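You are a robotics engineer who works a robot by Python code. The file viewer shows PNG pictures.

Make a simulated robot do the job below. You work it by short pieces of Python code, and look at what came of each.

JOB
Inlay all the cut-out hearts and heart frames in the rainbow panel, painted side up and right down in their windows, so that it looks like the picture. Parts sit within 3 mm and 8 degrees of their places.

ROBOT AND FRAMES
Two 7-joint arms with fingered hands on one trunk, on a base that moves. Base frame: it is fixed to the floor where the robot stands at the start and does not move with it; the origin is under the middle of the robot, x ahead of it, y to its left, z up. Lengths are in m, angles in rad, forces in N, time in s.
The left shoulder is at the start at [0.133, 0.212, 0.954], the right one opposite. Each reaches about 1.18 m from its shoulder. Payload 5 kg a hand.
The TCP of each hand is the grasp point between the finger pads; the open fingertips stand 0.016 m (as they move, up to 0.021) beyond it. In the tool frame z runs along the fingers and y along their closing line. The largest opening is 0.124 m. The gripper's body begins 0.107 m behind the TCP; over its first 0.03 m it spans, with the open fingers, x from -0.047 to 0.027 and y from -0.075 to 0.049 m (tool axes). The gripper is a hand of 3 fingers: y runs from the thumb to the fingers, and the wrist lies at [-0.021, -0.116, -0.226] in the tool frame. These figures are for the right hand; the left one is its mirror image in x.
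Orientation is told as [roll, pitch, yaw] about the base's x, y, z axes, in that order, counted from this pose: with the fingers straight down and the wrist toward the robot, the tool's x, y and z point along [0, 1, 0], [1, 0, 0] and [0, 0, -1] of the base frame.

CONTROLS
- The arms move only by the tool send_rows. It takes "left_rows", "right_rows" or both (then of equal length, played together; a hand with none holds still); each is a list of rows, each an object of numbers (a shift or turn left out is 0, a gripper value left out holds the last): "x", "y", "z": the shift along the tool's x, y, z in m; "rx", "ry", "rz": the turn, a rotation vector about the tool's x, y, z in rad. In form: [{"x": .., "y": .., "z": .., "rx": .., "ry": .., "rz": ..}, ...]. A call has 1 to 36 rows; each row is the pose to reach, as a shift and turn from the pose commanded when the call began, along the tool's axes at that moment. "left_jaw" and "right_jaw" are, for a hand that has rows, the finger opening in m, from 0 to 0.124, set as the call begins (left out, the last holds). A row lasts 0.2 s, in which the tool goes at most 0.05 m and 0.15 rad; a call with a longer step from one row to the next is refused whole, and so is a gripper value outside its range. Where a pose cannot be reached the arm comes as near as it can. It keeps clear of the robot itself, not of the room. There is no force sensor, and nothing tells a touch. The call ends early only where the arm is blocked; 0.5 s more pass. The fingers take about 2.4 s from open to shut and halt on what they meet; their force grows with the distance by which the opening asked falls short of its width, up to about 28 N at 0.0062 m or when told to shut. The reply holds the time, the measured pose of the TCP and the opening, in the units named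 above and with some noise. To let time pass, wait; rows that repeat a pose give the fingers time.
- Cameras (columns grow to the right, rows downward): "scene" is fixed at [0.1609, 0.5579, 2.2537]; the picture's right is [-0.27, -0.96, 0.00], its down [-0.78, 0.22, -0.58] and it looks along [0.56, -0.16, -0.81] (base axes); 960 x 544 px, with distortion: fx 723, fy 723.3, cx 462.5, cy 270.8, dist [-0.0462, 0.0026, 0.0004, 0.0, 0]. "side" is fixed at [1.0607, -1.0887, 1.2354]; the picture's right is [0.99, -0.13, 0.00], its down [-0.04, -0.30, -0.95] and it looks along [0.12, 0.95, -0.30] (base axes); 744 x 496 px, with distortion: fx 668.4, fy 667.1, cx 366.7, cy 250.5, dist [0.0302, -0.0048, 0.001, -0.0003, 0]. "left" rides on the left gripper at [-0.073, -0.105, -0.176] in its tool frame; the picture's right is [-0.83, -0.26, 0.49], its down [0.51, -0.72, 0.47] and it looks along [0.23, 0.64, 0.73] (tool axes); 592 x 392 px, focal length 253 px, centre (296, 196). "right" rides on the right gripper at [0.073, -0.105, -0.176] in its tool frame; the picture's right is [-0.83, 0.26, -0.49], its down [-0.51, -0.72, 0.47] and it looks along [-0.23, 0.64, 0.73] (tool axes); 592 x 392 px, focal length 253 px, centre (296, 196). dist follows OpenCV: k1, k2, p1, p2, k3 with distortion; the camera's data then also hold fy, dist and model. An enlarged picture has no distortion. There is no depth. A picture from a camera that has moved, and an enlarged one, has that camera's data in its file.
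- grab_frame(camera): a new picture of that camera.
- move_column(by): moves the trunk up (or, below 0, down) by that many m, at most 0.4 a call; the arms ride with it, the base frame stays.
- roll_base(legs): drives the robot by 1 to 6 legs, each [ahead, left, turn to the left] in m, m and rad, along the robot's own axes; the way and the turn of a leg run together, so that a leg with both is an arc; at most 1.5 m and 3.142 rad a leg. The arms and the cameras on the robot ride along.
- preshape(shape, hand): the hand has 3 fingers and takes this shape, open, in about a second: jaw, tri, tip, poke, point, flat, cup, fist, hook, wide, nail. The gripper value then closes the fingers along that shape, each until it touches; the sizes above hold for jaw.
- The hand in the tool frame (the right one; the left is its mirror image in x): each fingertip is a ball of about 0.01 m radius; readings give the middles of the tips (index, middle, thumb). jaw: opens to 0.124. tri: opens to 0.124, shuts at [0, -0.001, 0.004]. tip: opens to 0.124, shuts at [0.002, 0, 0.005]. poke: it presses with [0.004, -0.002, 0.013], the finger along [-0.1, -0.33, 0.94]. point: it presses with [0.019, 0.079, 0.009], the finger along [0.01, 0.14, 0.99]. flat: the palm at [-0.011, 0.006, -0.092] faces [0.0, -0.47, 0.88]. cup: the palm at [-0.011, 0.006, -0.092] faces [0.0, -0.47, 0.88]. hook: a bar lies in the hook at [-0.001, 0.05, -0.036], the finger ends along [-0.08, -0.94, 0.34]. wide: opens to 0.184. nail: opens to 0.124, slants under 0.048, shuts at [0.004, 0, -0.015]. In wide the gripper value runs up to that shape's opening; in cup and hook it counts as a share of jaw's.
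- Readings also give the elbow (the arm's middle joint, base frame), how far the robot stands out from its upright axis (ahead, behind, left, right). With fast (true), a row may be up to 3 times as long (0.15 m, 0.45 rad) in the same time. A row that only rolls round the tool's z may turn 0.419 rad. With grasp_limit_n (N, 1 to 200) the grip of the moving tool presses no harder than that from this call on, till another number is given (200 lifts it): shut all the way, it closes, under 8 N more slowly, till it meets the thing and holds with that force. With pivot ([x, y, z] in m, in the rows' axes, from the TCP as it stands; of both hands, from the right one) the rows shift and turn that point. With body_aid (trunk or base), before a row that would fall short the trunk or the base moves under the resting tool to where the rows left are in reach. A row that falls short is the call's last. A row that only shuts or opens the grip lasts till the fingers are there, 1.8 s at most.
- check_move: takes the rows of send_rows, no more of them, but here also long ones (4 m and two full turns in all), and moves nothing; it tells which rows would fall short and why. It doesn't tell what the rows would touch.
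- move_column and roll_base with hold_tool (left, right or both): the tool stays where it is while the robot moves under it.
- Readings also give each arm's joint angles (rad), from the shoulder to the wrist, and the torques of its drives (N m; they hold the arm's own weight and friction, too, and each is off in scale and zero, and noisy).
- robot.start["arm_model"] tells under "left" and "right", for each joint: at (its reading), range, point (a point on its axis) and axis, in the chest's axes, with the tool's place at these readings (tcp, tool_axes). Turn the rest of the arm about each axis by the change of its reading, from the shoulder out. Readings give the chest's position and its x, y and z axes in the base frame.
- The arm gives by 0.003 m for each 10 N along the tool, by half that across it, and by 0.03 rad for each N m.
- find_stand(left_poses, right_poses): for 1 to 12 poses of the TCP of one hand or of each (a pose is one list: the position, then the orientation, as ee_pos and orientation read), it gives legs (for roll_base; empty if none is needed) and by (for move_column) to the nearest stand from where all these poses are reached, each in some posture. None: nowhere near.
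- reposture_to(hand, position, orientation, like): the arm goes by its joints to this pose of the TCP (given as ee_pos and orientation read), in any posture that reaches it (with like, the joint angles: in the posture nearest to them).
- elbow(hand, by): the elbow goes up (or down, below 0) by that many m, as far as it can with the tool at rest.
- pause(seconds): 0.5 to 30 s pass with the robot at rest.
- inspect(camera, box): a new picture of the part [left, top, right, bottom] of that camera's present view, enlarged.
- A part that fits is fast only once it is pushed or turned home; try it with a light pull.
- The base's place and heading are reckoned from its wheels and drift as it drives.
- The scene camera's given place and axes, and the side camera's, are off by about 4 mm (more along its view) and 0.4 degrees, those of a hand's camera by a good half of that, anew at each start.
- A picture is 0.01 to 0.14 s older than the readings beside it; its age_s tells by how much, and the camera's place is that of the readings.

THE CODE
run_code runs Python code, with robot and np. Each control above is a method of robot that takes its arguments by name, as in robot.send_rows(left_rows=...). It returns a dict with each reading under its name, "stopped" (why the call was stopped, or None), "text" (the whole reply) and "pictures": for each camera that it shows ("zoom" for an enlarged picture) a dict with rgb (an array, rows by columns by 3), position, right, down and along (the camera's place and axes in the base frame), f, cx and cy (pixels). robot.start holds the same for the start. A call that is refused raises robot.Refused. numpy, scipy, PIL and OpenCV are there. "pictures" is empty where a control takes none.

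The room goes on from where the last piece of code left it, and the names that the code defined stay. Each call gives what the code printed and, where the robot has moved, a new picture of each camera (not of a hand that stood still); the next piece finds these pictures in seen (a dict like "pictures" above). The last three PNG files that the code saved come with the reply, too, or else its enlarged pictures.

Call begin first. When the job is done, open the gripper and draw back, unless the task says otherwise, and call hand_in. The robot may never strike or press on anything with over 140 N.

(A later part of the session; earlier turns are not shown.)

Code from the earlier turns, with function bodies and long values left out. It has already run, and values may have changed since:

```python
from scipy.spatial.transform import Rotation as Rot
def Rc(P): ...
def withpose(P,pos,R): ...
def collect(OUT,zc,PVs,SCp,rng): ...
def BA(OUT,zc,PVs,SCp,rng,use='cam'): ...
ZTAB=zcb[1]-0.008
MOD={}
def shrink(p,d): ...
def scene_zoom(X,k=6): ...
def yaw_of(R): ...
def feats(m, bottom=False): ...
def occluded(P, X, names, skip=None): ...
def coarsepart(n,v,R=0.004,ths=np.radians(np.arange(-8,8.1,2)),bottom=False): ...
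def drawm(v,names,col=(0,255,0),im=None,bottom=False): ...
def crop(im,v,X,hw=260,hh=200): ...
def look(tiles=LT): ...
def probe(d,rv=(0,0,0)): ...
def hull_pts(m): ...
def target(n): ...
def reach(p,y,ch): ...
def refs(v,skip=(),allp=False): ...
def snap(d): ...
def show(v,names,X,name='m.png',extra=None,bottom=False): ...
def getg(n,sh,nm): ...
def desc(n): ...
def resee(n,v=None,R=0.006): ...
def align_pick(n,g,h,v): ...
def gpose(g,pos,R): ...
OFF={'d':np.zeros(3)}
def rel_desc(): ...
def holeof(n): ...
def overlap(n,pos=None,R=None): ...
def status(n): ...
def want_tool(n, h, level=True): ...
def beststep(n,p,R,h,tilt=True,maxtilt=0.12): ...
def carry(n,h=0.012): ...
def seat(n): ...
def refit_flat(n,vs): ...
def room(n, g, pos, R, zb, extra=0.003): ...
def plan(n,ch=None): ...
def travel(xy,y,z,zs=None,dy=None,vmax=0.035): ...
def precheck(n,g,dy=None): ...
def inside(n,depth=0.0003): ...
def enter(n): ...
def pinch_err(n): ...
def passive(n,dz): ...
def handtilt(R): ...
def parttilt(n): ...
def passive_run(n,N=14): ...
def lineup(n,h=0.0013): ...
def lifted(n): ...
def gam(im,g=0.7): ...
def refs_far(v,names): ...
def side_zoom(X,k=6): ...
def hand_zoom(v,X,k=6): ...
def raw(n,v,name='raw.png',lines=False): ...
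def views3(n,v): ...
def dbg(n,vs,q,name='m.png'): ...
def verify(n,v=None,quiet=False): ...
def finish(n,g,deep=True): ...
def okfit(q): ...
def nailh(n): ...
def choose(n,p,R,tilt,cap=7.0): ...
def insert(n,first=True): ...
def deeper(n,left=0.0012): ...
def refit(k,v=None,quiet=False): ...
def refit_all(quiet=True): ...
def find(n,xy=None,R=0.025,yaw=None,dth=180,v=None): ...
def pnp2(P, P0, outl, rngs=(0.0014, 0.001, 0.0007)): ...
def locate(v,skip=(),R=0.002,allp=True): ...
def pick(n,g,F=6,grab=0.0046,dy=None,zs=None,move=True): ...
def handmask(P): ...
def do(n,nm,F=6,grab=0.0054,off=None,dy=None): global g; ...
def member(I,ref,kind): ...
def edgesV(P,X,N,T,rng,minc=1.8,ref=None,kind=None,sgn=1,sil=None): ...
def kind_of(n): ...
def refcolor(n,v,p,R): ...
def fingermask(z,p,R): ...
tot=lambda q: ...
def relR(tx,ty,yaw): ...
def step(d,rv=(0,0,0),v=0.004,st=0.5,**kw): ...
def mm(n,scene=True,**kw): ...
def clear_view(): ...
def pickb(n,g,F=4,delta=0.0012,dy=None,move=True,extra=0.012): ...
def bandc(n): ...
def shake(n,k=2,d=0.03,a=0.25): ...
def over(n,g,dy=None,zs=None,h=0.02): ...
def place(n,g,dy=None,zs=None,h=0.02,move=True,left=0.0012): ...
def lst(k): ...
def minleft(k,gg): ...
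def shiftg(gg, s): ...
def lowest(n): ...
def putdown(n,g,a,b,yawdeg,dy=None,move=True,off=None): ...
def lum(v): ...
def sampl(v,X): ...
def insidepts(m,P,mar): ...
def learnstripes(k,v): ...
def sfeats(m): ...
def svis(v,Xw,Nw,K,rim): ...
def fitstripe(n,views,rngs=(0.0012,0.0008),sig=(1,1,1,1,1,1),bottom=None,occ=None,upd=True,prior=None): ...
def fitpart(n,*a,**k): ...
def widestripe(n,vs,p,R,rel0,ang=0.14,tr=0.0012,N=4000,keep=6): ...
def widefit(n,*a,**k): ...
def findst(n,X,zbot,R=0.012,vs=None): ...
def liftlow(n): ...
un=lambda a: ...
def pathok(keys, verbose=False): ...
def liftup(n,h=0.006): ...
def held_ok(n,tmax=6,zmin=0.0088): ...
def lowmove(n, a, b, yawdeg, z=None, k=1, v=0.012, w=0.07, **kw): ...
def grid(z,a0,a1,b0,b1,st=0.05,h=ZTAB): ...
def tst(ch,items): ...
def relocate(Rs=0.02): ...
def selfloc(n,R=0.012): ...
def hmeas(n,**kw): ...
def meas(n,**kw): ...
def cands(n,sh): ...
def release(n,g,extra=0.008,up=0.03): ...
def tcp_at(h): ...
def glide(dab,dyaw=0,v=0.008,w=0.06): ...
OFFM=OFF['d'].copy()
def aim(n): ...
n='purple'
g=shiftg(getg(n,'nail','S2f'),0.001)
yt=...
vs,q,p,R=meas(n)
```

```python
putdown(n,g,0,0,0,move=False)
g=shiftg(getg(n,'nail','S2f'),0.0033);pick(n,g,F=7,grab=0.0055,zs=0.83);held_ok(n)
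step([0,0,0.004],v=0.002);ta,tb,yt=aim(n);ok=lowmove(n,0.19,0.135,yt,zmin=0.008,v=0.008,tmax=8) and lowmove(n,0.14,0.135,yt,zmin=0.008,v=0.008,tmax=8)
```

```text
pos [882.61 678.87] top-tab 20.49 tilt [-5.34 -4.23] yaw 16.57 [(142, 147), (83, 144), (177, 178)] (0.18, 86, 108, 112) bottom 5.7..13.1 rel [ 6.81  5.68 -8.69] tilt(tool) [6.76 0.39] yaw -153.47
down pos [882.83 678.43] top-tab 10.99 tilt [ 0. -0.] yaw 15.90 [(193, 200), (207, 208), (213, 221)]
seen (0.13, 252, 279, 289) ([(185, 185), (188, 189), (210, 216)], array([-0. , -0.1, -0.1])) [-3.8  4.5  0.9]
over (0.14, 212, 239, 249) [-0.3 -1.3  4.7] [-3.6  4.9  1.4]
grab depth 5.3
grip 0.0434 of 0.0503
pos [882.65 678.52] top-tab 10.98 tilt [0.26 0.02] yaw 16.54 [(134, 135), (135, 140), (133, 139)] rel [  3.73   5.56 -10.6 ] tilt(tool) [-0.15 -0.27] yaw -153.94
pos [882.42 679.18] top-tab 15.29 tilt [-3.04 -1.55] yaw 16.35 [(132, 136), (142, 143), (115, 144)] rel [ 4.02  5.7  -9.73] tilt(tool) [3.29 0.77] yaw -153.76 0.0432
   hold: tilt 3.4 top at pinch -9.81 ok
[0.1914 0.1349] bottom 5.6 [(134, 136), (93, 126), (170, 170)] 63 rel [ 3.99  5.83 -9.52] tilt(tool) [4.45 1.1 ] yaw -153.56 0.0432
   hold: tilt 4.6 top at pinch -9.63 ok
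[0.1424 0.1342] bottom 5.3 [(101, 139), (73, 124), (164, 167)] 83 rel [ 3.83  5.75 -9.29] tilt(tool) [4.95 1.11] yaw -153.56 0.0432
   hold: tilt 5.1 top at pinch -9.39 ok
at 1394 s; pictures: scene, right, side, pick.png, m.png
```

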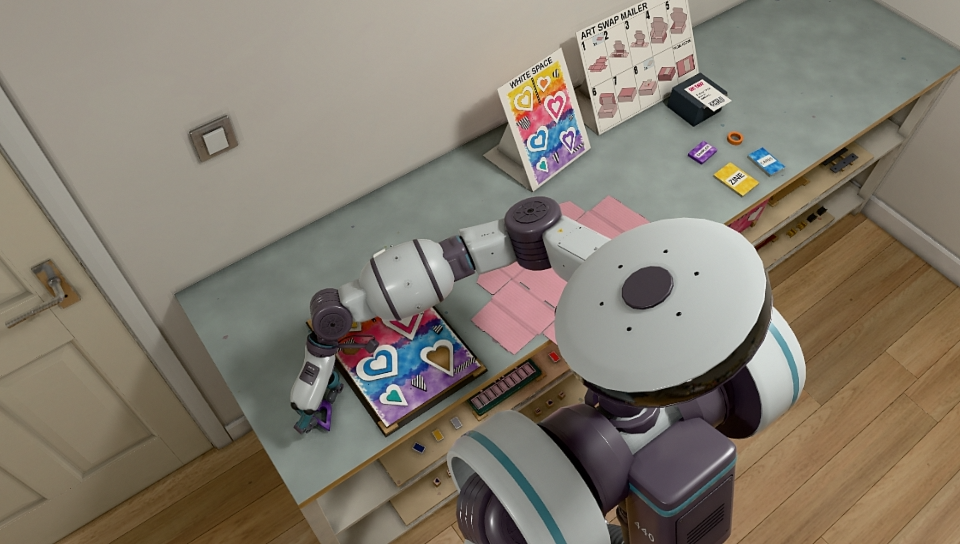

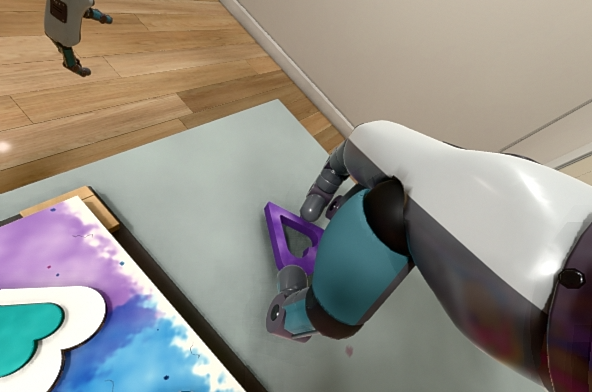

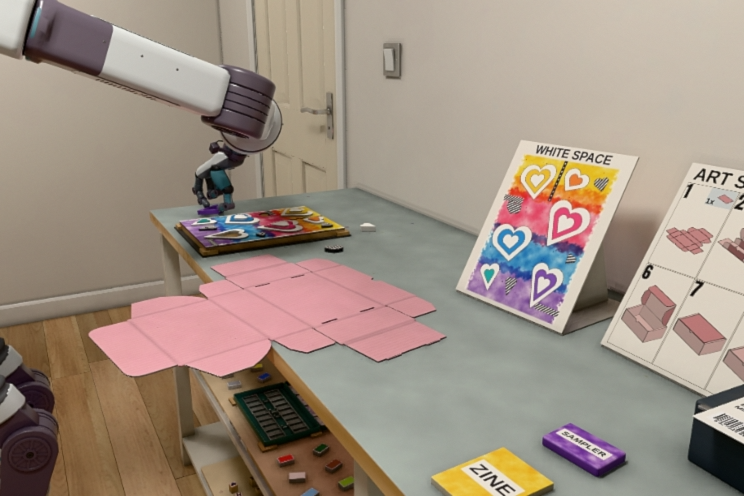

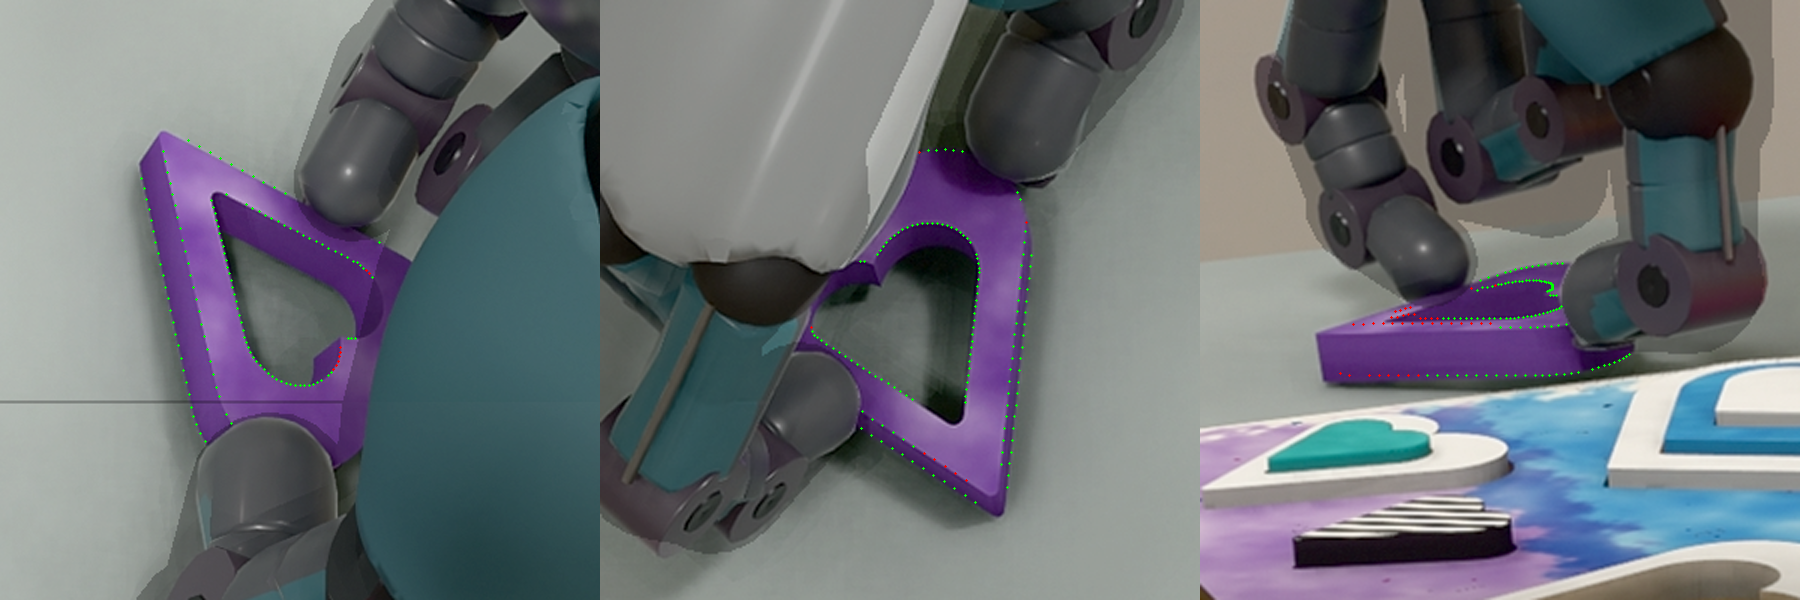

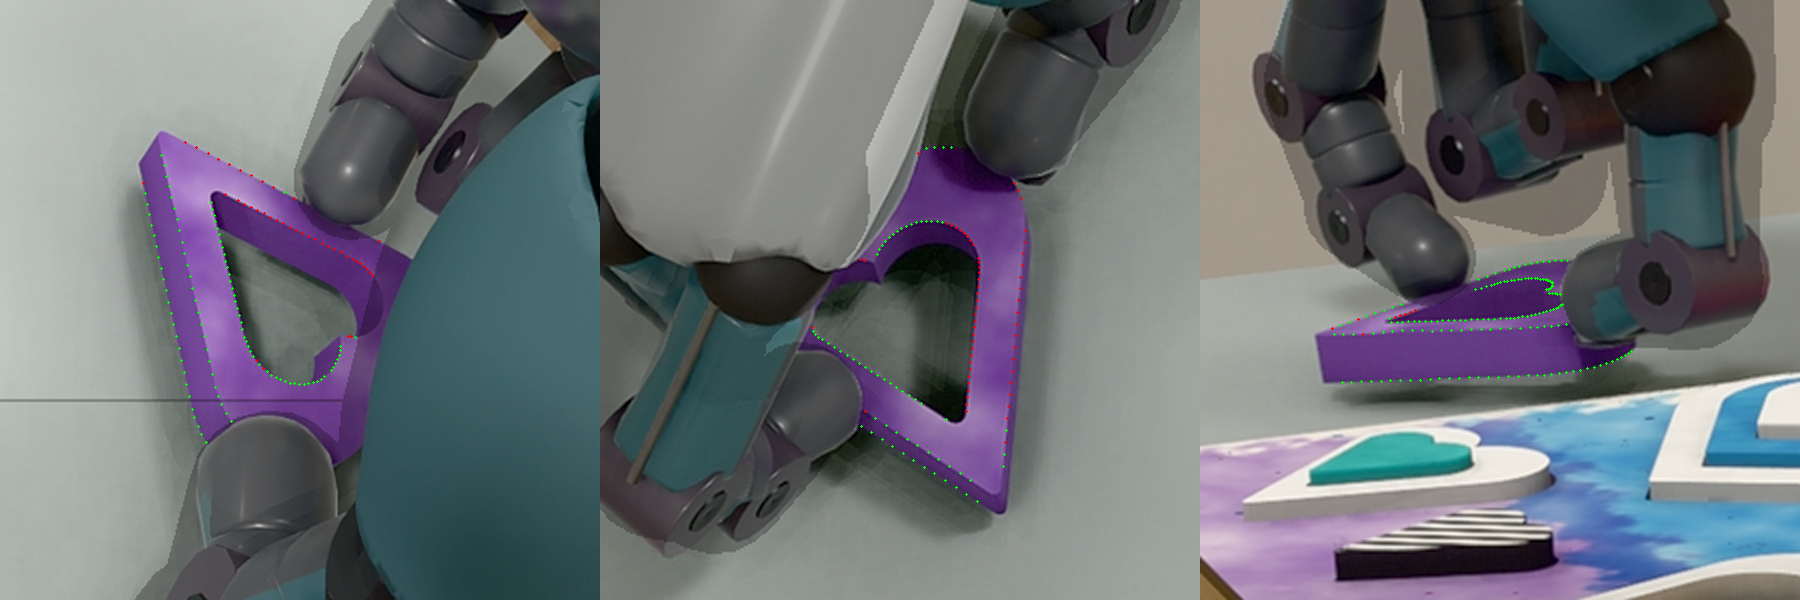

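```python
step([0,0,0.0374-lowest(n)[0]],v=0.003);OFF['d']=OFFM+[0,-0.001,0]
ok=lowmove(n,ta,tb,yt,zmin=0.0078,v=0.008,tmax=11,k=3)
if ok: mm(n)
```

```text
[0.1301 0.2295] bottom 36.6 [(134, 136), (87, 90), (168, 168)] 428 rel [ 3.97  5.73 -9.52] tilt(tool) [5.81 1.19] yaw -153.34 0.0432
   hold: tilt 5.9 top at pinch -9.63 ok
[0.1176 0.3236] bottom 36.6 [(135, 138), (96, 97), (162, 163)] 365 rel [ 3.99  5.73 -9.51] tilt(tool) [6.16 1.27] yaw -153.30 0.0432
   hold: tilt 6.3 top at pinch -9.63 ok
[0.1053 0.4179] bottom 36.4 [(137, 137), (74, 75), (164, 167)] 239 rel [ 4.01  5.82 -9.43] tilt(tool) [6.74 1.28] yaw -153.23 0.0432
   hold: tilt 6.9 top at pinch -9.57 ok
dxy(grid) [2.12 3.16] dyaw -0.39 tilt [-4.8 -4.9] | overlap 3.17 | bottom over rim 12.62..19.97 | over floor 24.61 [(137, 137), (74, 75), (167, 168)] 232 | rel [ 4.   5.8 -9.4] [6.7 1.3]
at 1411 s; pictures: scene, right, side, m.png
```

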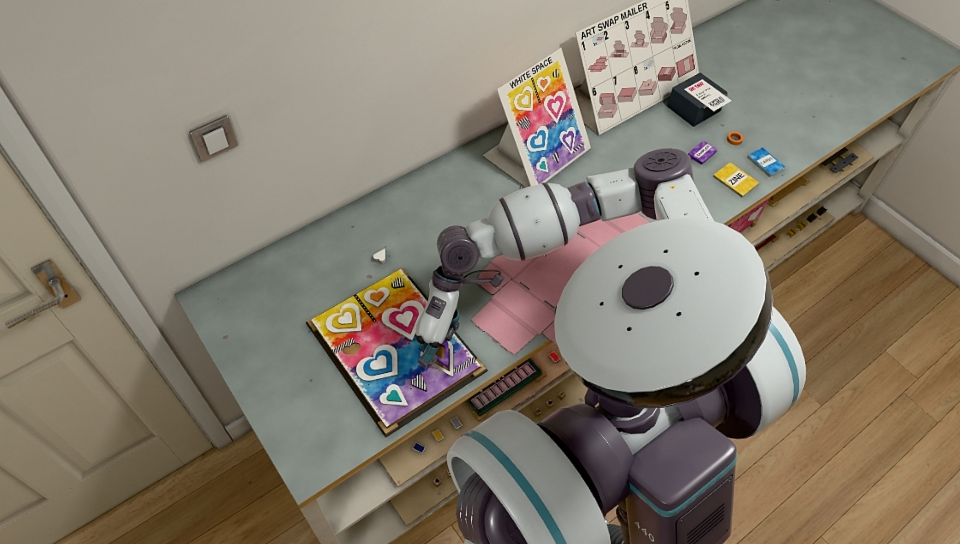

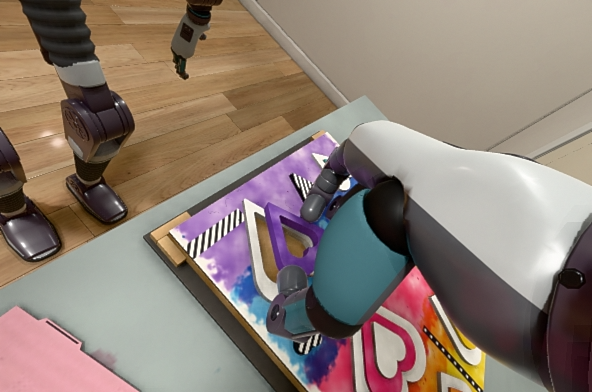

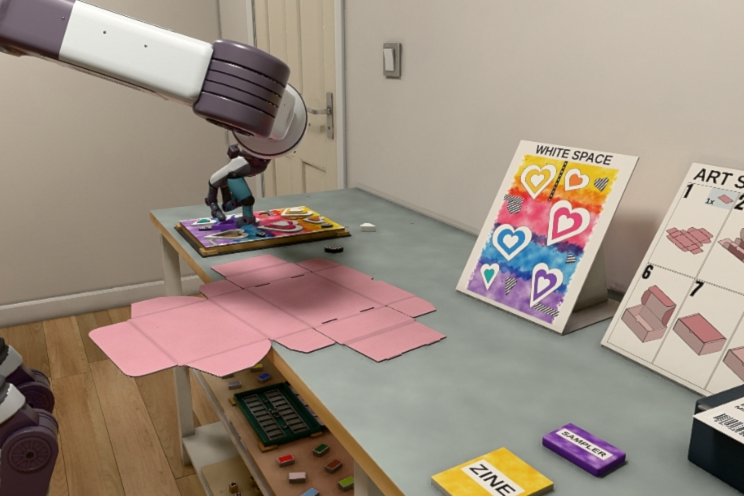

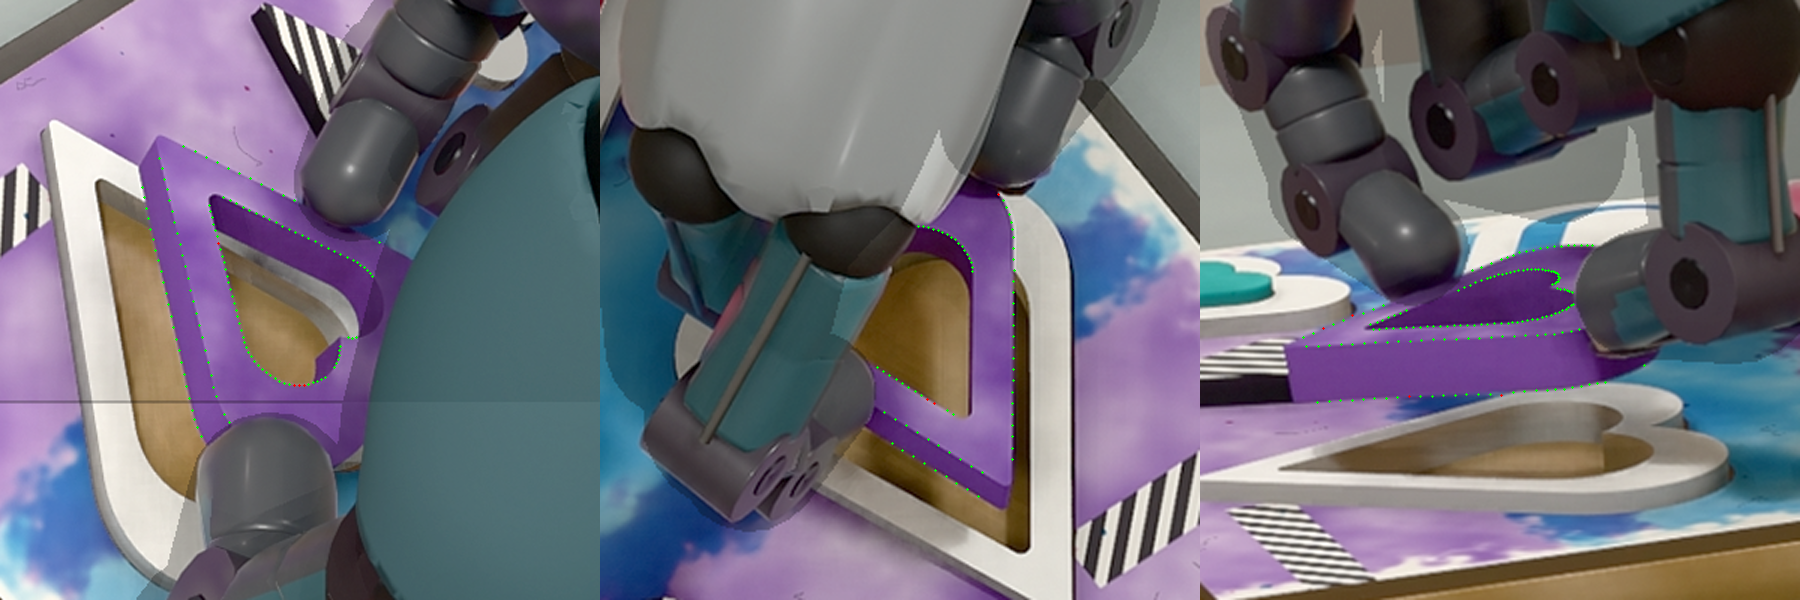

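```python
choose.__defaults__=(9.0,)
place(n,g,move=False,left=0.0018)
```

```text
dxy(grid) [2.13 3.16] dyaw -0.40 tilt [-4.8 -4.9] | overlap 3.17 | bottom over rim 12.62..19.98 | over floor 24.61 [(135, 137), (75, 76), (165, 167)] 229 | rel [ 4.   5.8 -9.4] [6.7 1.3] 
refit Fc [(52, 61), (175, 179), (80, 80)] [ 0.03 -0.    0.39]
dxy(grid) [-0.88 -0.2 ] dyaw -0.25 tilt [-0.2 -0.6] | overlap 0.32 | bottom over rim 5.28..5.91 | over floor 13.58 [(139, 139), (88, 91), (154, 168)] 135 | rel [ 4.2  5.8 -9.3] [7.2 1.1] 
dxy(grid) [ 0.64 -1.32] dyaw -0.60 tilt [-0.2 -0.8] | overlap 1.08 | bottom over rim 0.45..1.22 | over floor 8.80 [(136, 136), (88, 90), (151, 157)] 108 | rel [ 4.4  5.8 -9.3] [7.3 1.1] 
dxy(grid) [-0.53  0.16] dyaw -0.23 tilt [-0.1  0.6] | overlap 0.20 | bottom over rim 0.68..1.22 | over floor 8.99 [(136, 136), (75, 96), (156, 158)] 117 | rel [ 4.4  5.8 -9.3] [7.2 1.1] 
dxy(grid) [-0.57  0.  ] dyaw 0.22 tilt [-0.1  0.5] | overlap 0.09 | bottom over rim 0.70..1.22 | over floor 9.00 [(134, 135), (88, 95), (156, 159)] 113 | rel [ 4.3  5.9 -9.2] [7.2 1.1] 
dxy(grid) [-0.53 -0.01] dyaw 0.27 tilt [-0.1  0.6] | overlap 0.06 | bottom over rim -0.33..0.22 | over floor 7.98 [(112, 113), (83, 85), (130, 133)] 111 | rel [ 4.4  5.8 -9.3] [7.2 1.1] 
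dxy(grid) [-0.52 -0.05] dyaw 0.21 tilt [-0.1  0.6] | overlap 0.02 | bottom over rim -1.34..-0.77 | over floor 6.99 [(112, 113), (81, 84), (127, 132)] 109 | rel [ 4.4  5.8 -9.3] [7.1 1.1] 
dxy(grid) [-0.07  0.24] dyaw 0.89 tilt [-1.9 -1.5] | overlap -0.02 | bottom over rim -6.11..-3.57 | over floor 3.31 [(115, 115), (61, 84), (138, 140)] 94 | rel [ 4.2  6.  -8.9] [9.8 1.6] 
purple dxy(grid) [-0.31  0.19] dyaw 0.27 tilt [-0. -0.] | overlap -0.01 | bottom over rim -8.09..-8.03 | over floor -0.05 [(130, 130), (110, 115), (188, 191)] [0.03 0.02 0.02 1.12 1.2  1.51] (0.16, 169, 192, 199)
SEATED dxy(grid) [-0.31  0.16] dyaw 0.31 tilt [-0. -0.] | overlap -0.02 | bottom over rim -8.01..-8.01 | over floor -0.01
at 1423 s; pictures: scene, right, side, m.png
```

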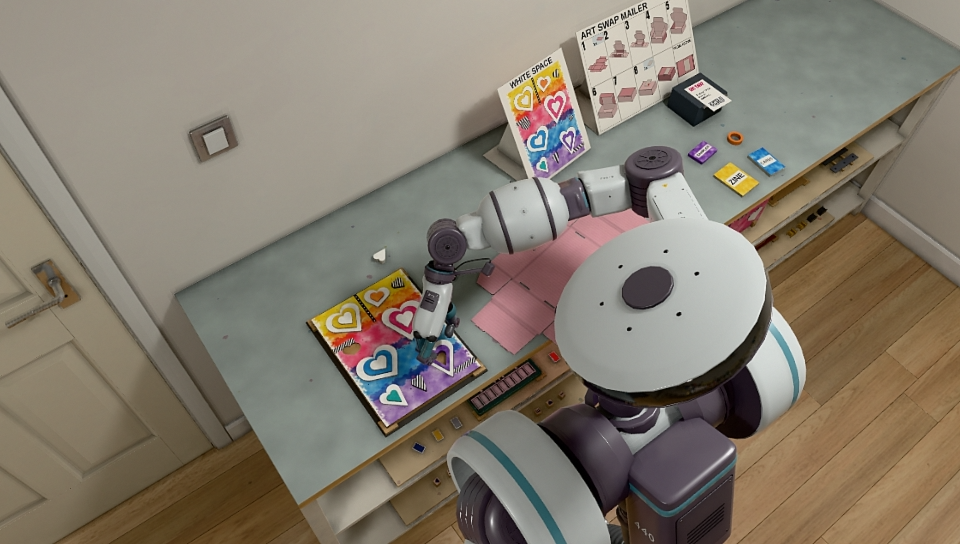

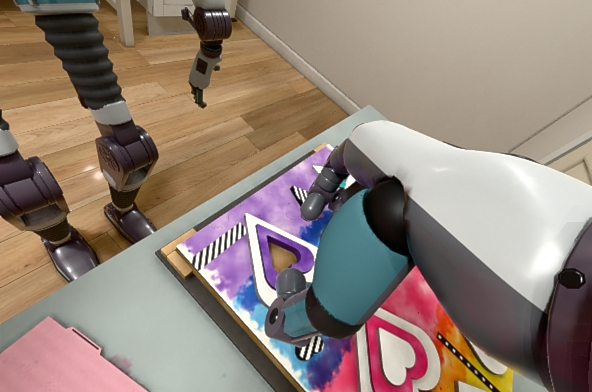

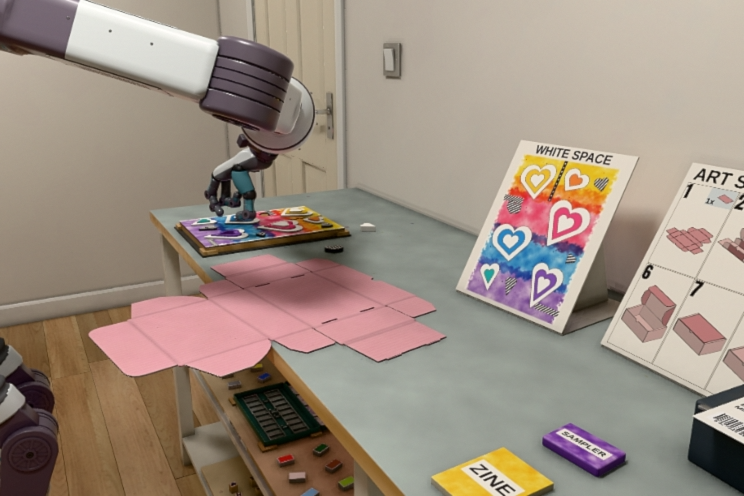

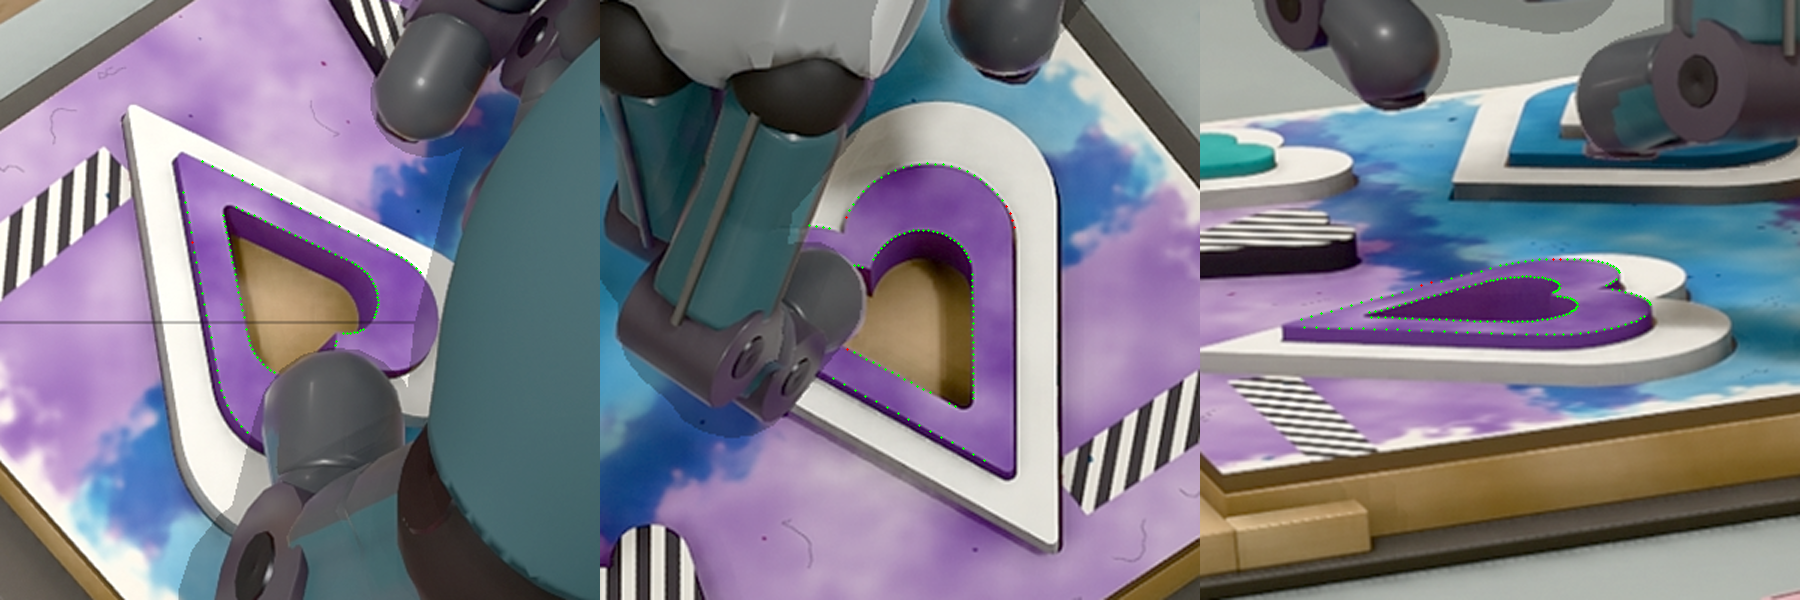

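```python
n='st4';g=shiftg(getg(n,'nail','LL+'),0.0013);step([0,0,0.02],v=0.01);refit_all();OFF['d']=OFFM.copy()
if precheck(n,g):
    pick(n,g,F=7,grab=0.0059)
    if held_ok(n,zmin=0.008):
        ta,tb,yt=aim(n);ok=lowmove(n,0.28,0.585,yt,zmin=0.008,v=0.008)
        if ok:
            step([0,0,0.0364-lowest(n)[0]],v=0.003);ok=lowmove(n,ta,tb,yt,zmin=0.008,v=0.008,k=3,tmax=9)
        if ok: mm(n)
```

```text
st4 LL+ OK
seen (0, 0, 0, 0) ([(165, 165), (0, 0), (60, 78)], array([ 1.3, -0.1,  1.3])) [-3.8  6.9  0.4]
over (0.14, 52, 54, 61) [-3.2  0.4  2.1] [-6.7  8.9  0.6]
Traceback (most recent call last):
  File "code141", line 3, in <module>
    pick(n,g,F=7,grab=0.0059)
    ~~~~^^^^^^^^^^^^^^^^^^^^^
RuntimeError: unsure of the pose
at 1431 s; pictures: scene, right, side, 5675_zoom.png, 5676_zoom.png, 5677_zoom.png
```

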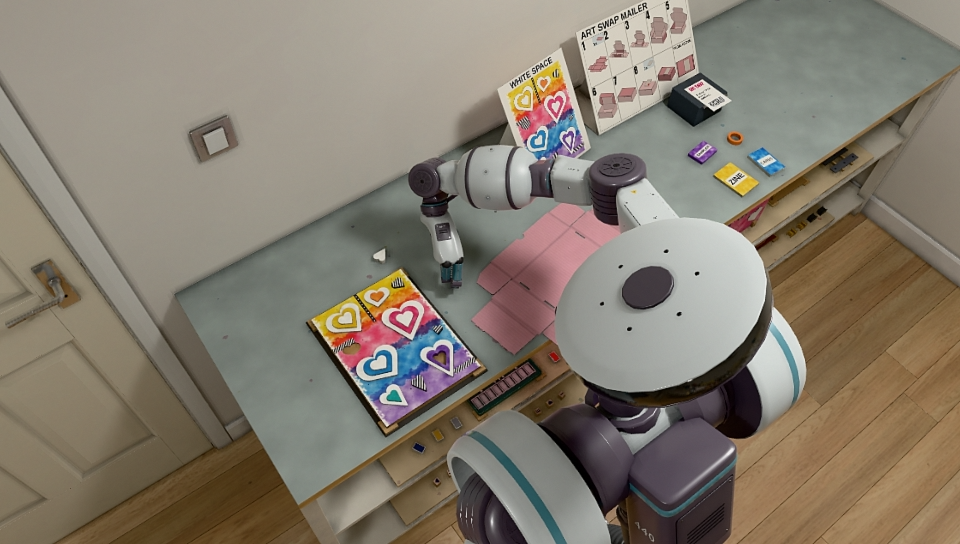

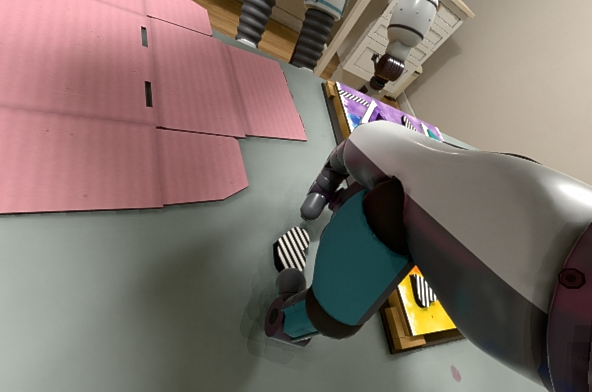

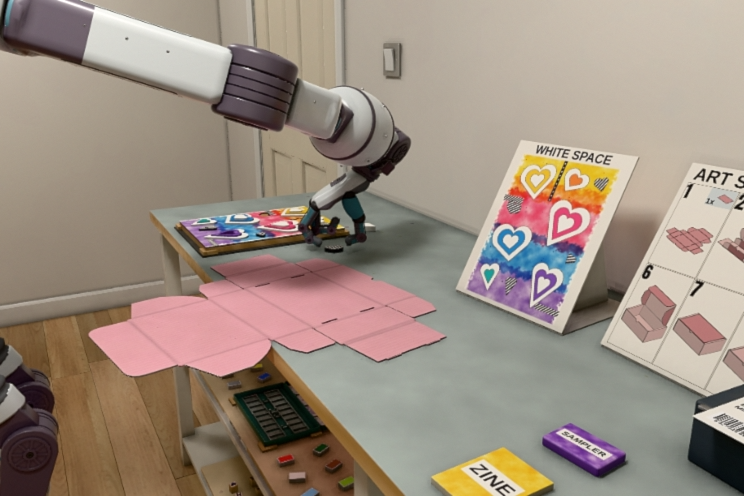

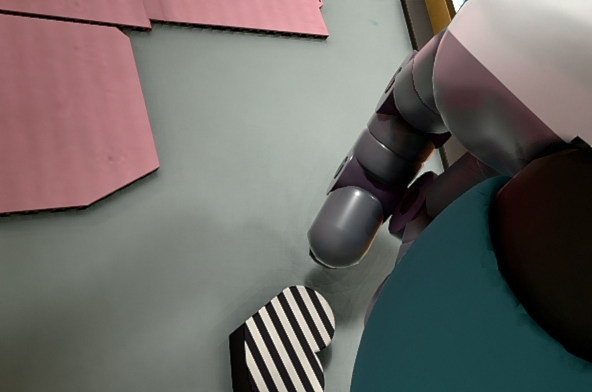

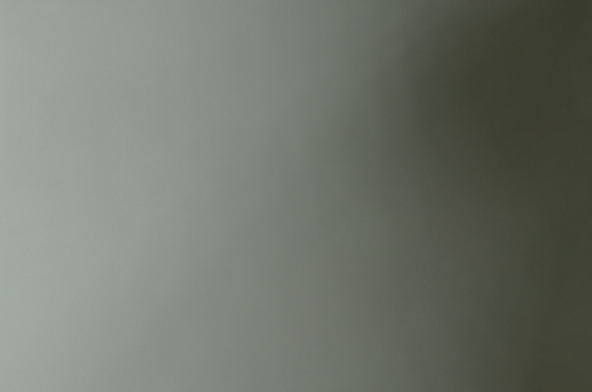

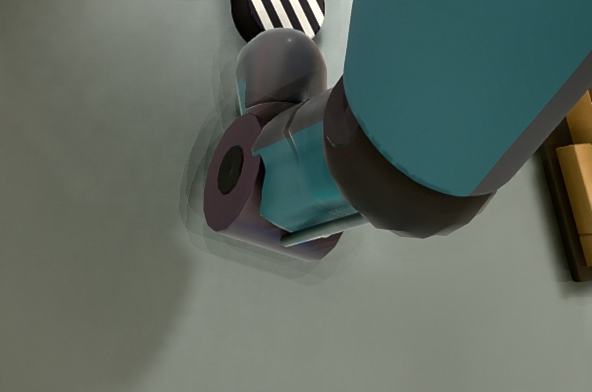

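```python
m=MOD[n];m['pos']=np.array([1.16559,0.30955,ZTAB+m['th']]);m['R']=Rot.from_euler('z',np.radians(91.69)).as_matrix()
step([0,0,0.006],v=0.003);OFF['d']=np.array([-0.005,0.007,0.0004]);selfloc(n,R=0.006)
_loc=locate
def noloc(v,**k):
    v=withpose(v,v['position']+OFF['d'],Rc(v));v['fit']=(0,0,0,0);return v
locate=noloc
try: pick(n,g,F=7,grab=0.0059,move=False)
finally: locate=_loc
held_ok(n,zmin=0.008)
```

```text
found st4 pos [1164.63  308.23] top-tab 8.32 tilt [ 0.08 -0.57] yaw 91.47 [(159, 159)]
selfloc [(155, 159)] shift [0.  1.8 0. ] dyaw 0.16 free z -1.16 +- 0.38 [(160, 160)] [-4.9999  8.8394  0.4   ]
seen (0, 0, 0, 0) ([(154, 159), (0, 0), (88, 91)], array([-0. , -0.1, -0.8])) [-5.   8.8  0.4]
over (0, 0, 0, 0) [ 0.9 -0.1  5.1] [-5.   8.8  0.4]
grab depth 5.9
grip 0.0337 of 0.0418
pos [1165.98  309.66] top-tab 9.85 tilt [-0.32 -0.43] yaw 91.98 [(136, 137), (0, 0), (80, 80)] rel [  4.39  -1.17 -10.74] tilt(tool) [0.54 0.57] yaw 173.08
pos [1166.21  310.63] top-tab 14.63 tilt [ 0.2  -1.14] yaw 91.90 [(135, 137), (0, 0), (80, 81)] rel [  4.4   -1.12 -10.29] tilt(tool) [1.21 0.04] yaw 173.15 0.0337
   hold: tilt 1.2 top at pinch -10.30 ok
at 1439 s; pictures: scene, right, side, m.png, pick.png
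```

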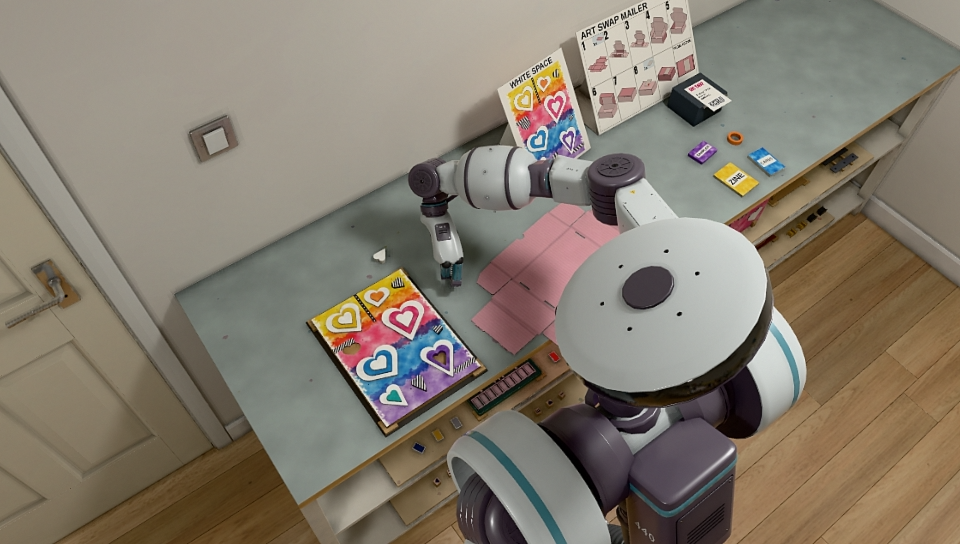

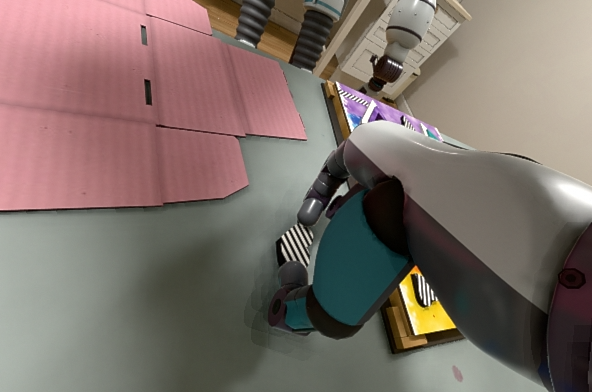

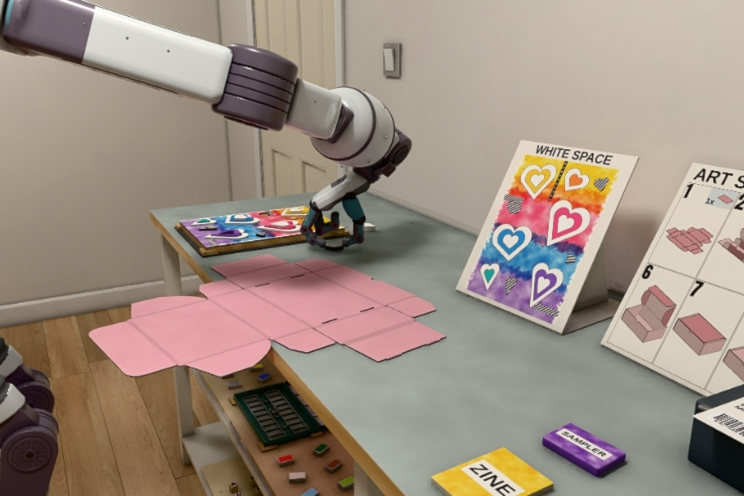

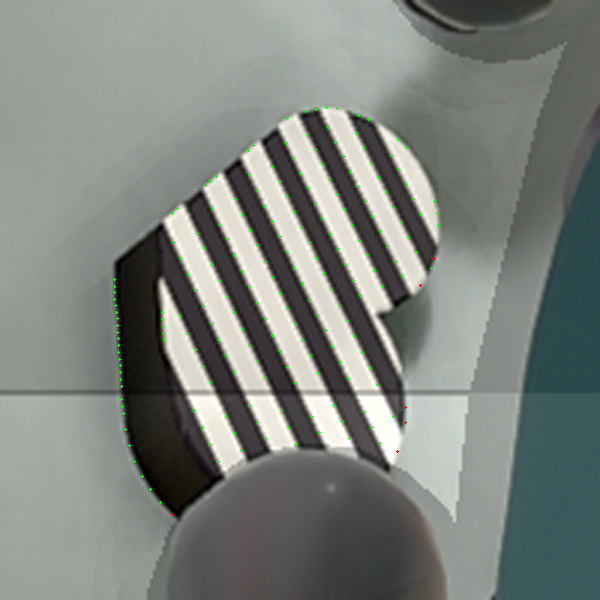

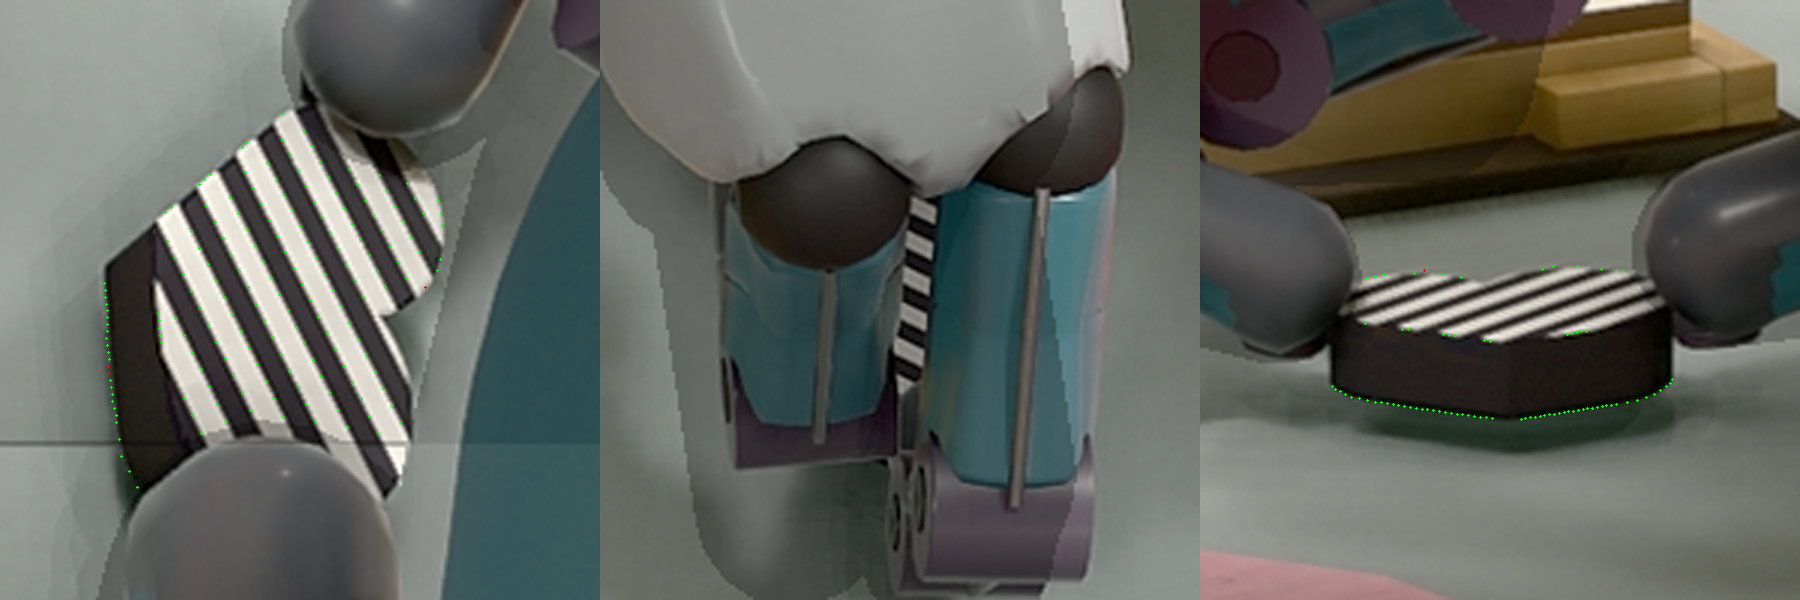

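```python
step([0,0,0.002],v=0.002);ta,tb,yt=aim(n);ok=lowmove(n,0.285,0.585,yt,zmin=0.008,v=0.008)
if ok:
    step([0,0,0.0364-lowest(n)[0]],v=0.003);ok=lowmove(n,ta,tb,yt,zmin=0.008,v=0.008,k=3,tmax=9)
if ok: mm(n)
```

```text
[0.2862 0.5856] bottom 5.9 [(137, 137), (181, 181), (39, 39)] 1517 rel [ 4.55 -0.32 -9.71] tilt(tool) [2.17 1.29] yaw 174.47 0.0326
   hold: tilt 2.5 top at pinch -9.72 ok
[0.2709 0.4807] bottom 36.2 [(136, 137), (178, 182), (36, 40)] 1542 rel [  4.12  -0.37 -10.1 ] tilt(tool) [2.74 0.85] yaw 173.08 0.0334
   hold: tilt 2.9 top at pinch -10.10 ok
[0.2548 0.3757] bottom 36.0 [(137, 137), (183, 184), (31, 37)] 980 rel [  4.23  -0.4  -10.17] tilt(tool) [2.76 0.74] yaw 172.94 0.0334
   hold: tilt 2.9 top at pinch -10.18 ok
[0.2394 0.2705] bottom 35.1 [(131, 133), (182, 184), (38, 38)] 515 rel [ 4.15 -0.81 -9.92] tilt(tool) [ 2.96 -0.23] yaw 172.77 0.0334
   hold: tilt 3.0 top at pinch -9.93 ok
dxy(grid) [ 2.03 -0.4 ] dyaw 0.63 tilt [-2.7 -1.4] | overlap 1.65 | bottom over rim 15.38..16.87 | over floor 20.17 [(131, 133), (185, 185), (37, 38)] 510 | rel [ 4.2 -0.8 -9.9] [ 2.9 -0.3]
at 1465 s; pictures: scene, right, side, m.png
```

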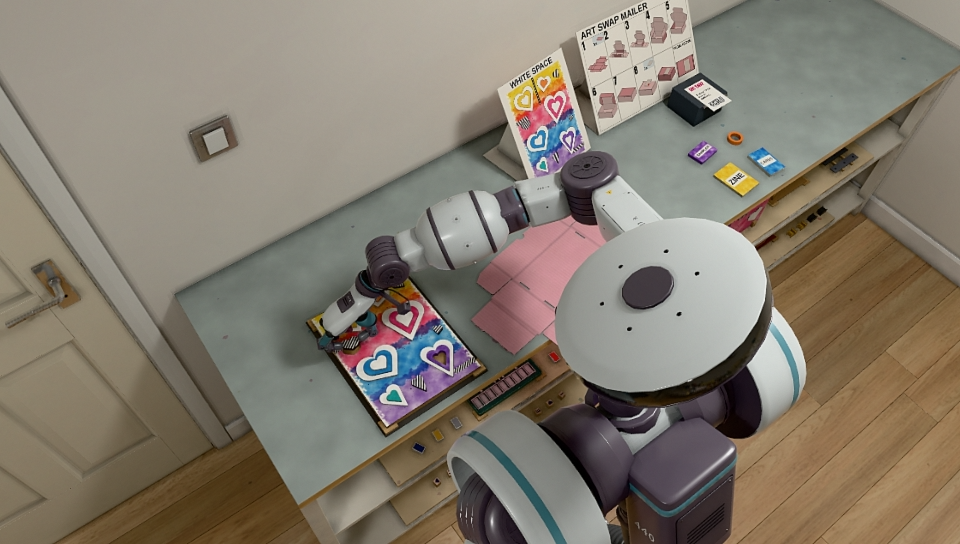

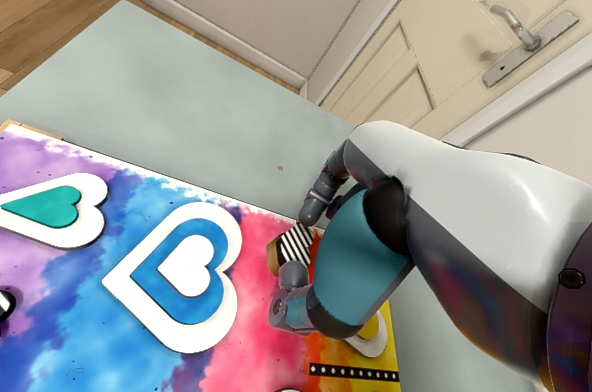

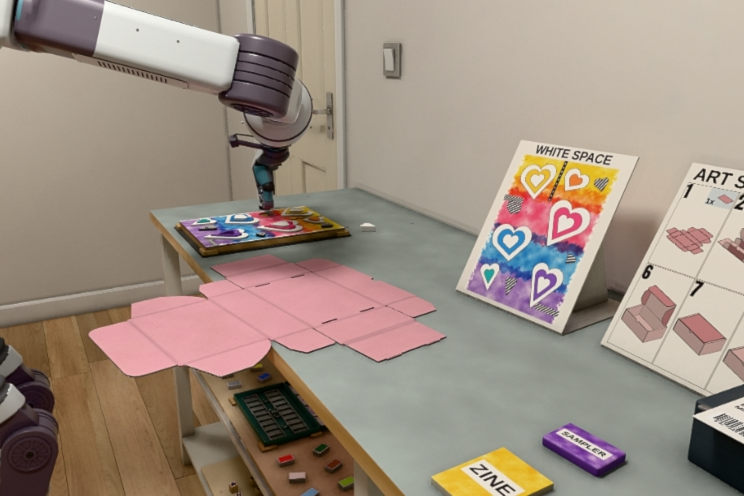

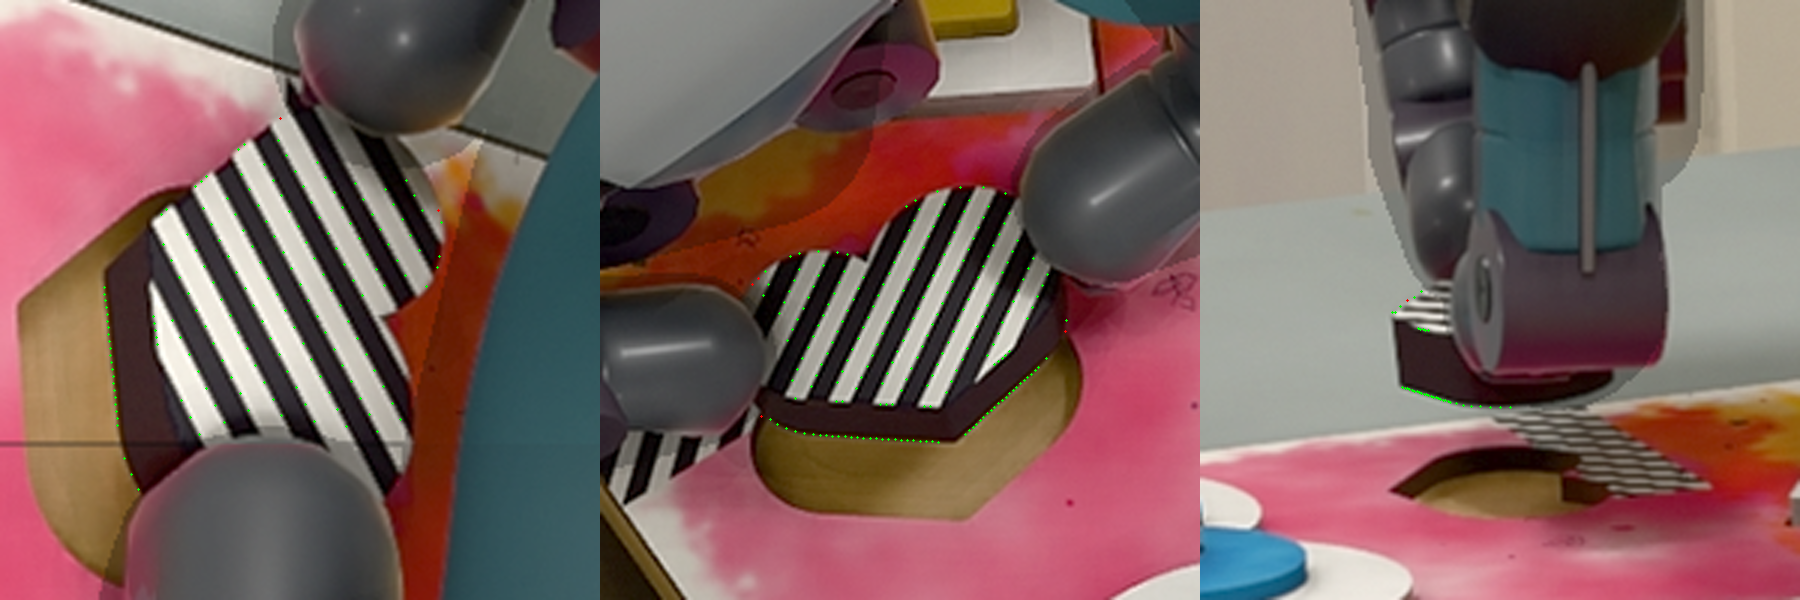

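```python
if place(n,g,move=False,left=0.0016):
    step([0,0,0.02],v=0.01);lst('wh3')
```

```text
dxy(grid) [ 2.04 -0.4 ] dyaw 0.60 tilt [-2.8 -1.4] | overlap 1.66 | bottom over rim 15.36..16.88 | over floor 20.17 [(131, 133), (185, 185), (38, 39)] 503 | rel [ 4.2 -0.8 -9.9] [ 3.  -0.2] 
dxy(grid) [-0.13 -0.59] dyaw 0.42 tilt [0.2 0.1] | overlap 0.10 | bottom over rim 4.44..4.55 | over floor 8.50 [(132, 134), (182, 182), (29, 31)] 468 | rel [ 4.1 -0.8 -9.9] [ 3.  -0.3] 
dxy(grid) [-0.15  0.53] dyaw 0.56 tilt [ 0.5 -0.1] | overlap 0.10 | bottom over rim 1.22..1.53 | over floor 5.39 [(114, 115), (147, 147), (11, 13)] 446 | rel [ 4.1 -0.8 -9.8] [ 2.8 -0.6] 
dxy(grid) [-0.12 -0.48] dyaw 0.53 tilt [ 0.4 -0.1] | overlap 0.00 | bottom over rim 1.16..1.43 | over floor 5.30 [(108, 109), (133, 133), (7, 10)] 434 | rel [ 4.1 -0.8 -9.8] [ 2.9 -0.6] 
dxy(grid) [-0.15 -0.47] dyaw 0.54 tilt [ 0.5 -0.2] | overlap 0.01 | bottom over rim 0.15..0.45 | over floor 4.31 [(109, 109), (134, 134), (7, 9)] 441 | rel [ 4.1 -0.8 -9.8] [ 2.9 -0.6] 
dxy(grid) [-0.12 -0.47] dyaw 0.57 tilt [ 0.5 -0.2] | overlap -0.00 | bottom over rim -0.86..-0.53 | over floor 3.32 [(110, 110), (133, 133), (9, 11)] 427 | rel [ 4.1 -0.8 -9.8] [ 2.8 -0.6] 
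dxy(grid) [-0.22 -0.62] dyaw 0.47 tilt [0.2 0. ] | overlap 0.17 | bottom over rim -1.50..-1.37 | over floor 2.56 [(110, 111), (133, 134), (10, 10)] 431 | rel [  4.3  -0.9 -10. ] [ 3.  -0.3] 
dxy(grid) [-0.01 -0.46] dyaw 0.49 tilt [ 0.2 -0.2] | overlap -0.04 | bottom over rim -4.08..-3.89 | over floor 0.02 [(109, 110), (134, 134), (8, 11)] 429 | rel [ 4.1 -0.8 -9.8] [ 3.1 -0.5] 
st4 dxy(grid) [ 0.   -0.44] dyaw 0.50 tilt [ 0.3 -0.4] | overlap -0.05 | bottom over rim -4.13..-3.75 | over floor 0.06 [(112, 114), (148, 150), (23, 28)] [0.05 0.05 0.08 4.36 6.16 3.48] (0.22, 483, 579, 594)
SEATED dxy(grid) [ 0.05 -0.49] dyaw 0.23 tilt [ 0. -0.] | overlap 0.01 | bottom over rim -4.00..-4.00 | over floor 0.00
   wh3 LL+ -155 -> 80 w 31.0 com 5.9 room 29 st3 / -6 purple row 8, 9, 10, 11, 12, 13, 14 (row 8: the arm is stretched; short by 0
   wh3 LL- 25 -> -100 w 31.0 com -5.9 room 29 st3 / -6 purple row 25, 26, 27 (row 25: joint 6, 7 at its end (1 is at the shoulder);
   wh3 S1f -0 -> -125 w 29.7 com -1.8 room 18 st3 / -5 purple row 23, 24 (row 23: joint 6, 7 at its end (1 is at the shoulder); sho
   wh3 S1t 180 -> 55 w 29.7 com 1.8 room 18 st3 / -4 purple row 9, 10, 11, 12, 13, 14 (row 9: the arm is stretched; short by 0.02
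   wh3 S2f -122 -> 113 w 28.8 com 1.9 room 50 None / -4 purple row 10, 11, 12, 13, 14 (row 10: the arm is stretched; short by 0.009
   wh3 S2t 58 -> -67 w 28.8 com -1.9 room 50 None / -4 purple OK
at 1479 s; pictures: scene, right, side, m.png
```

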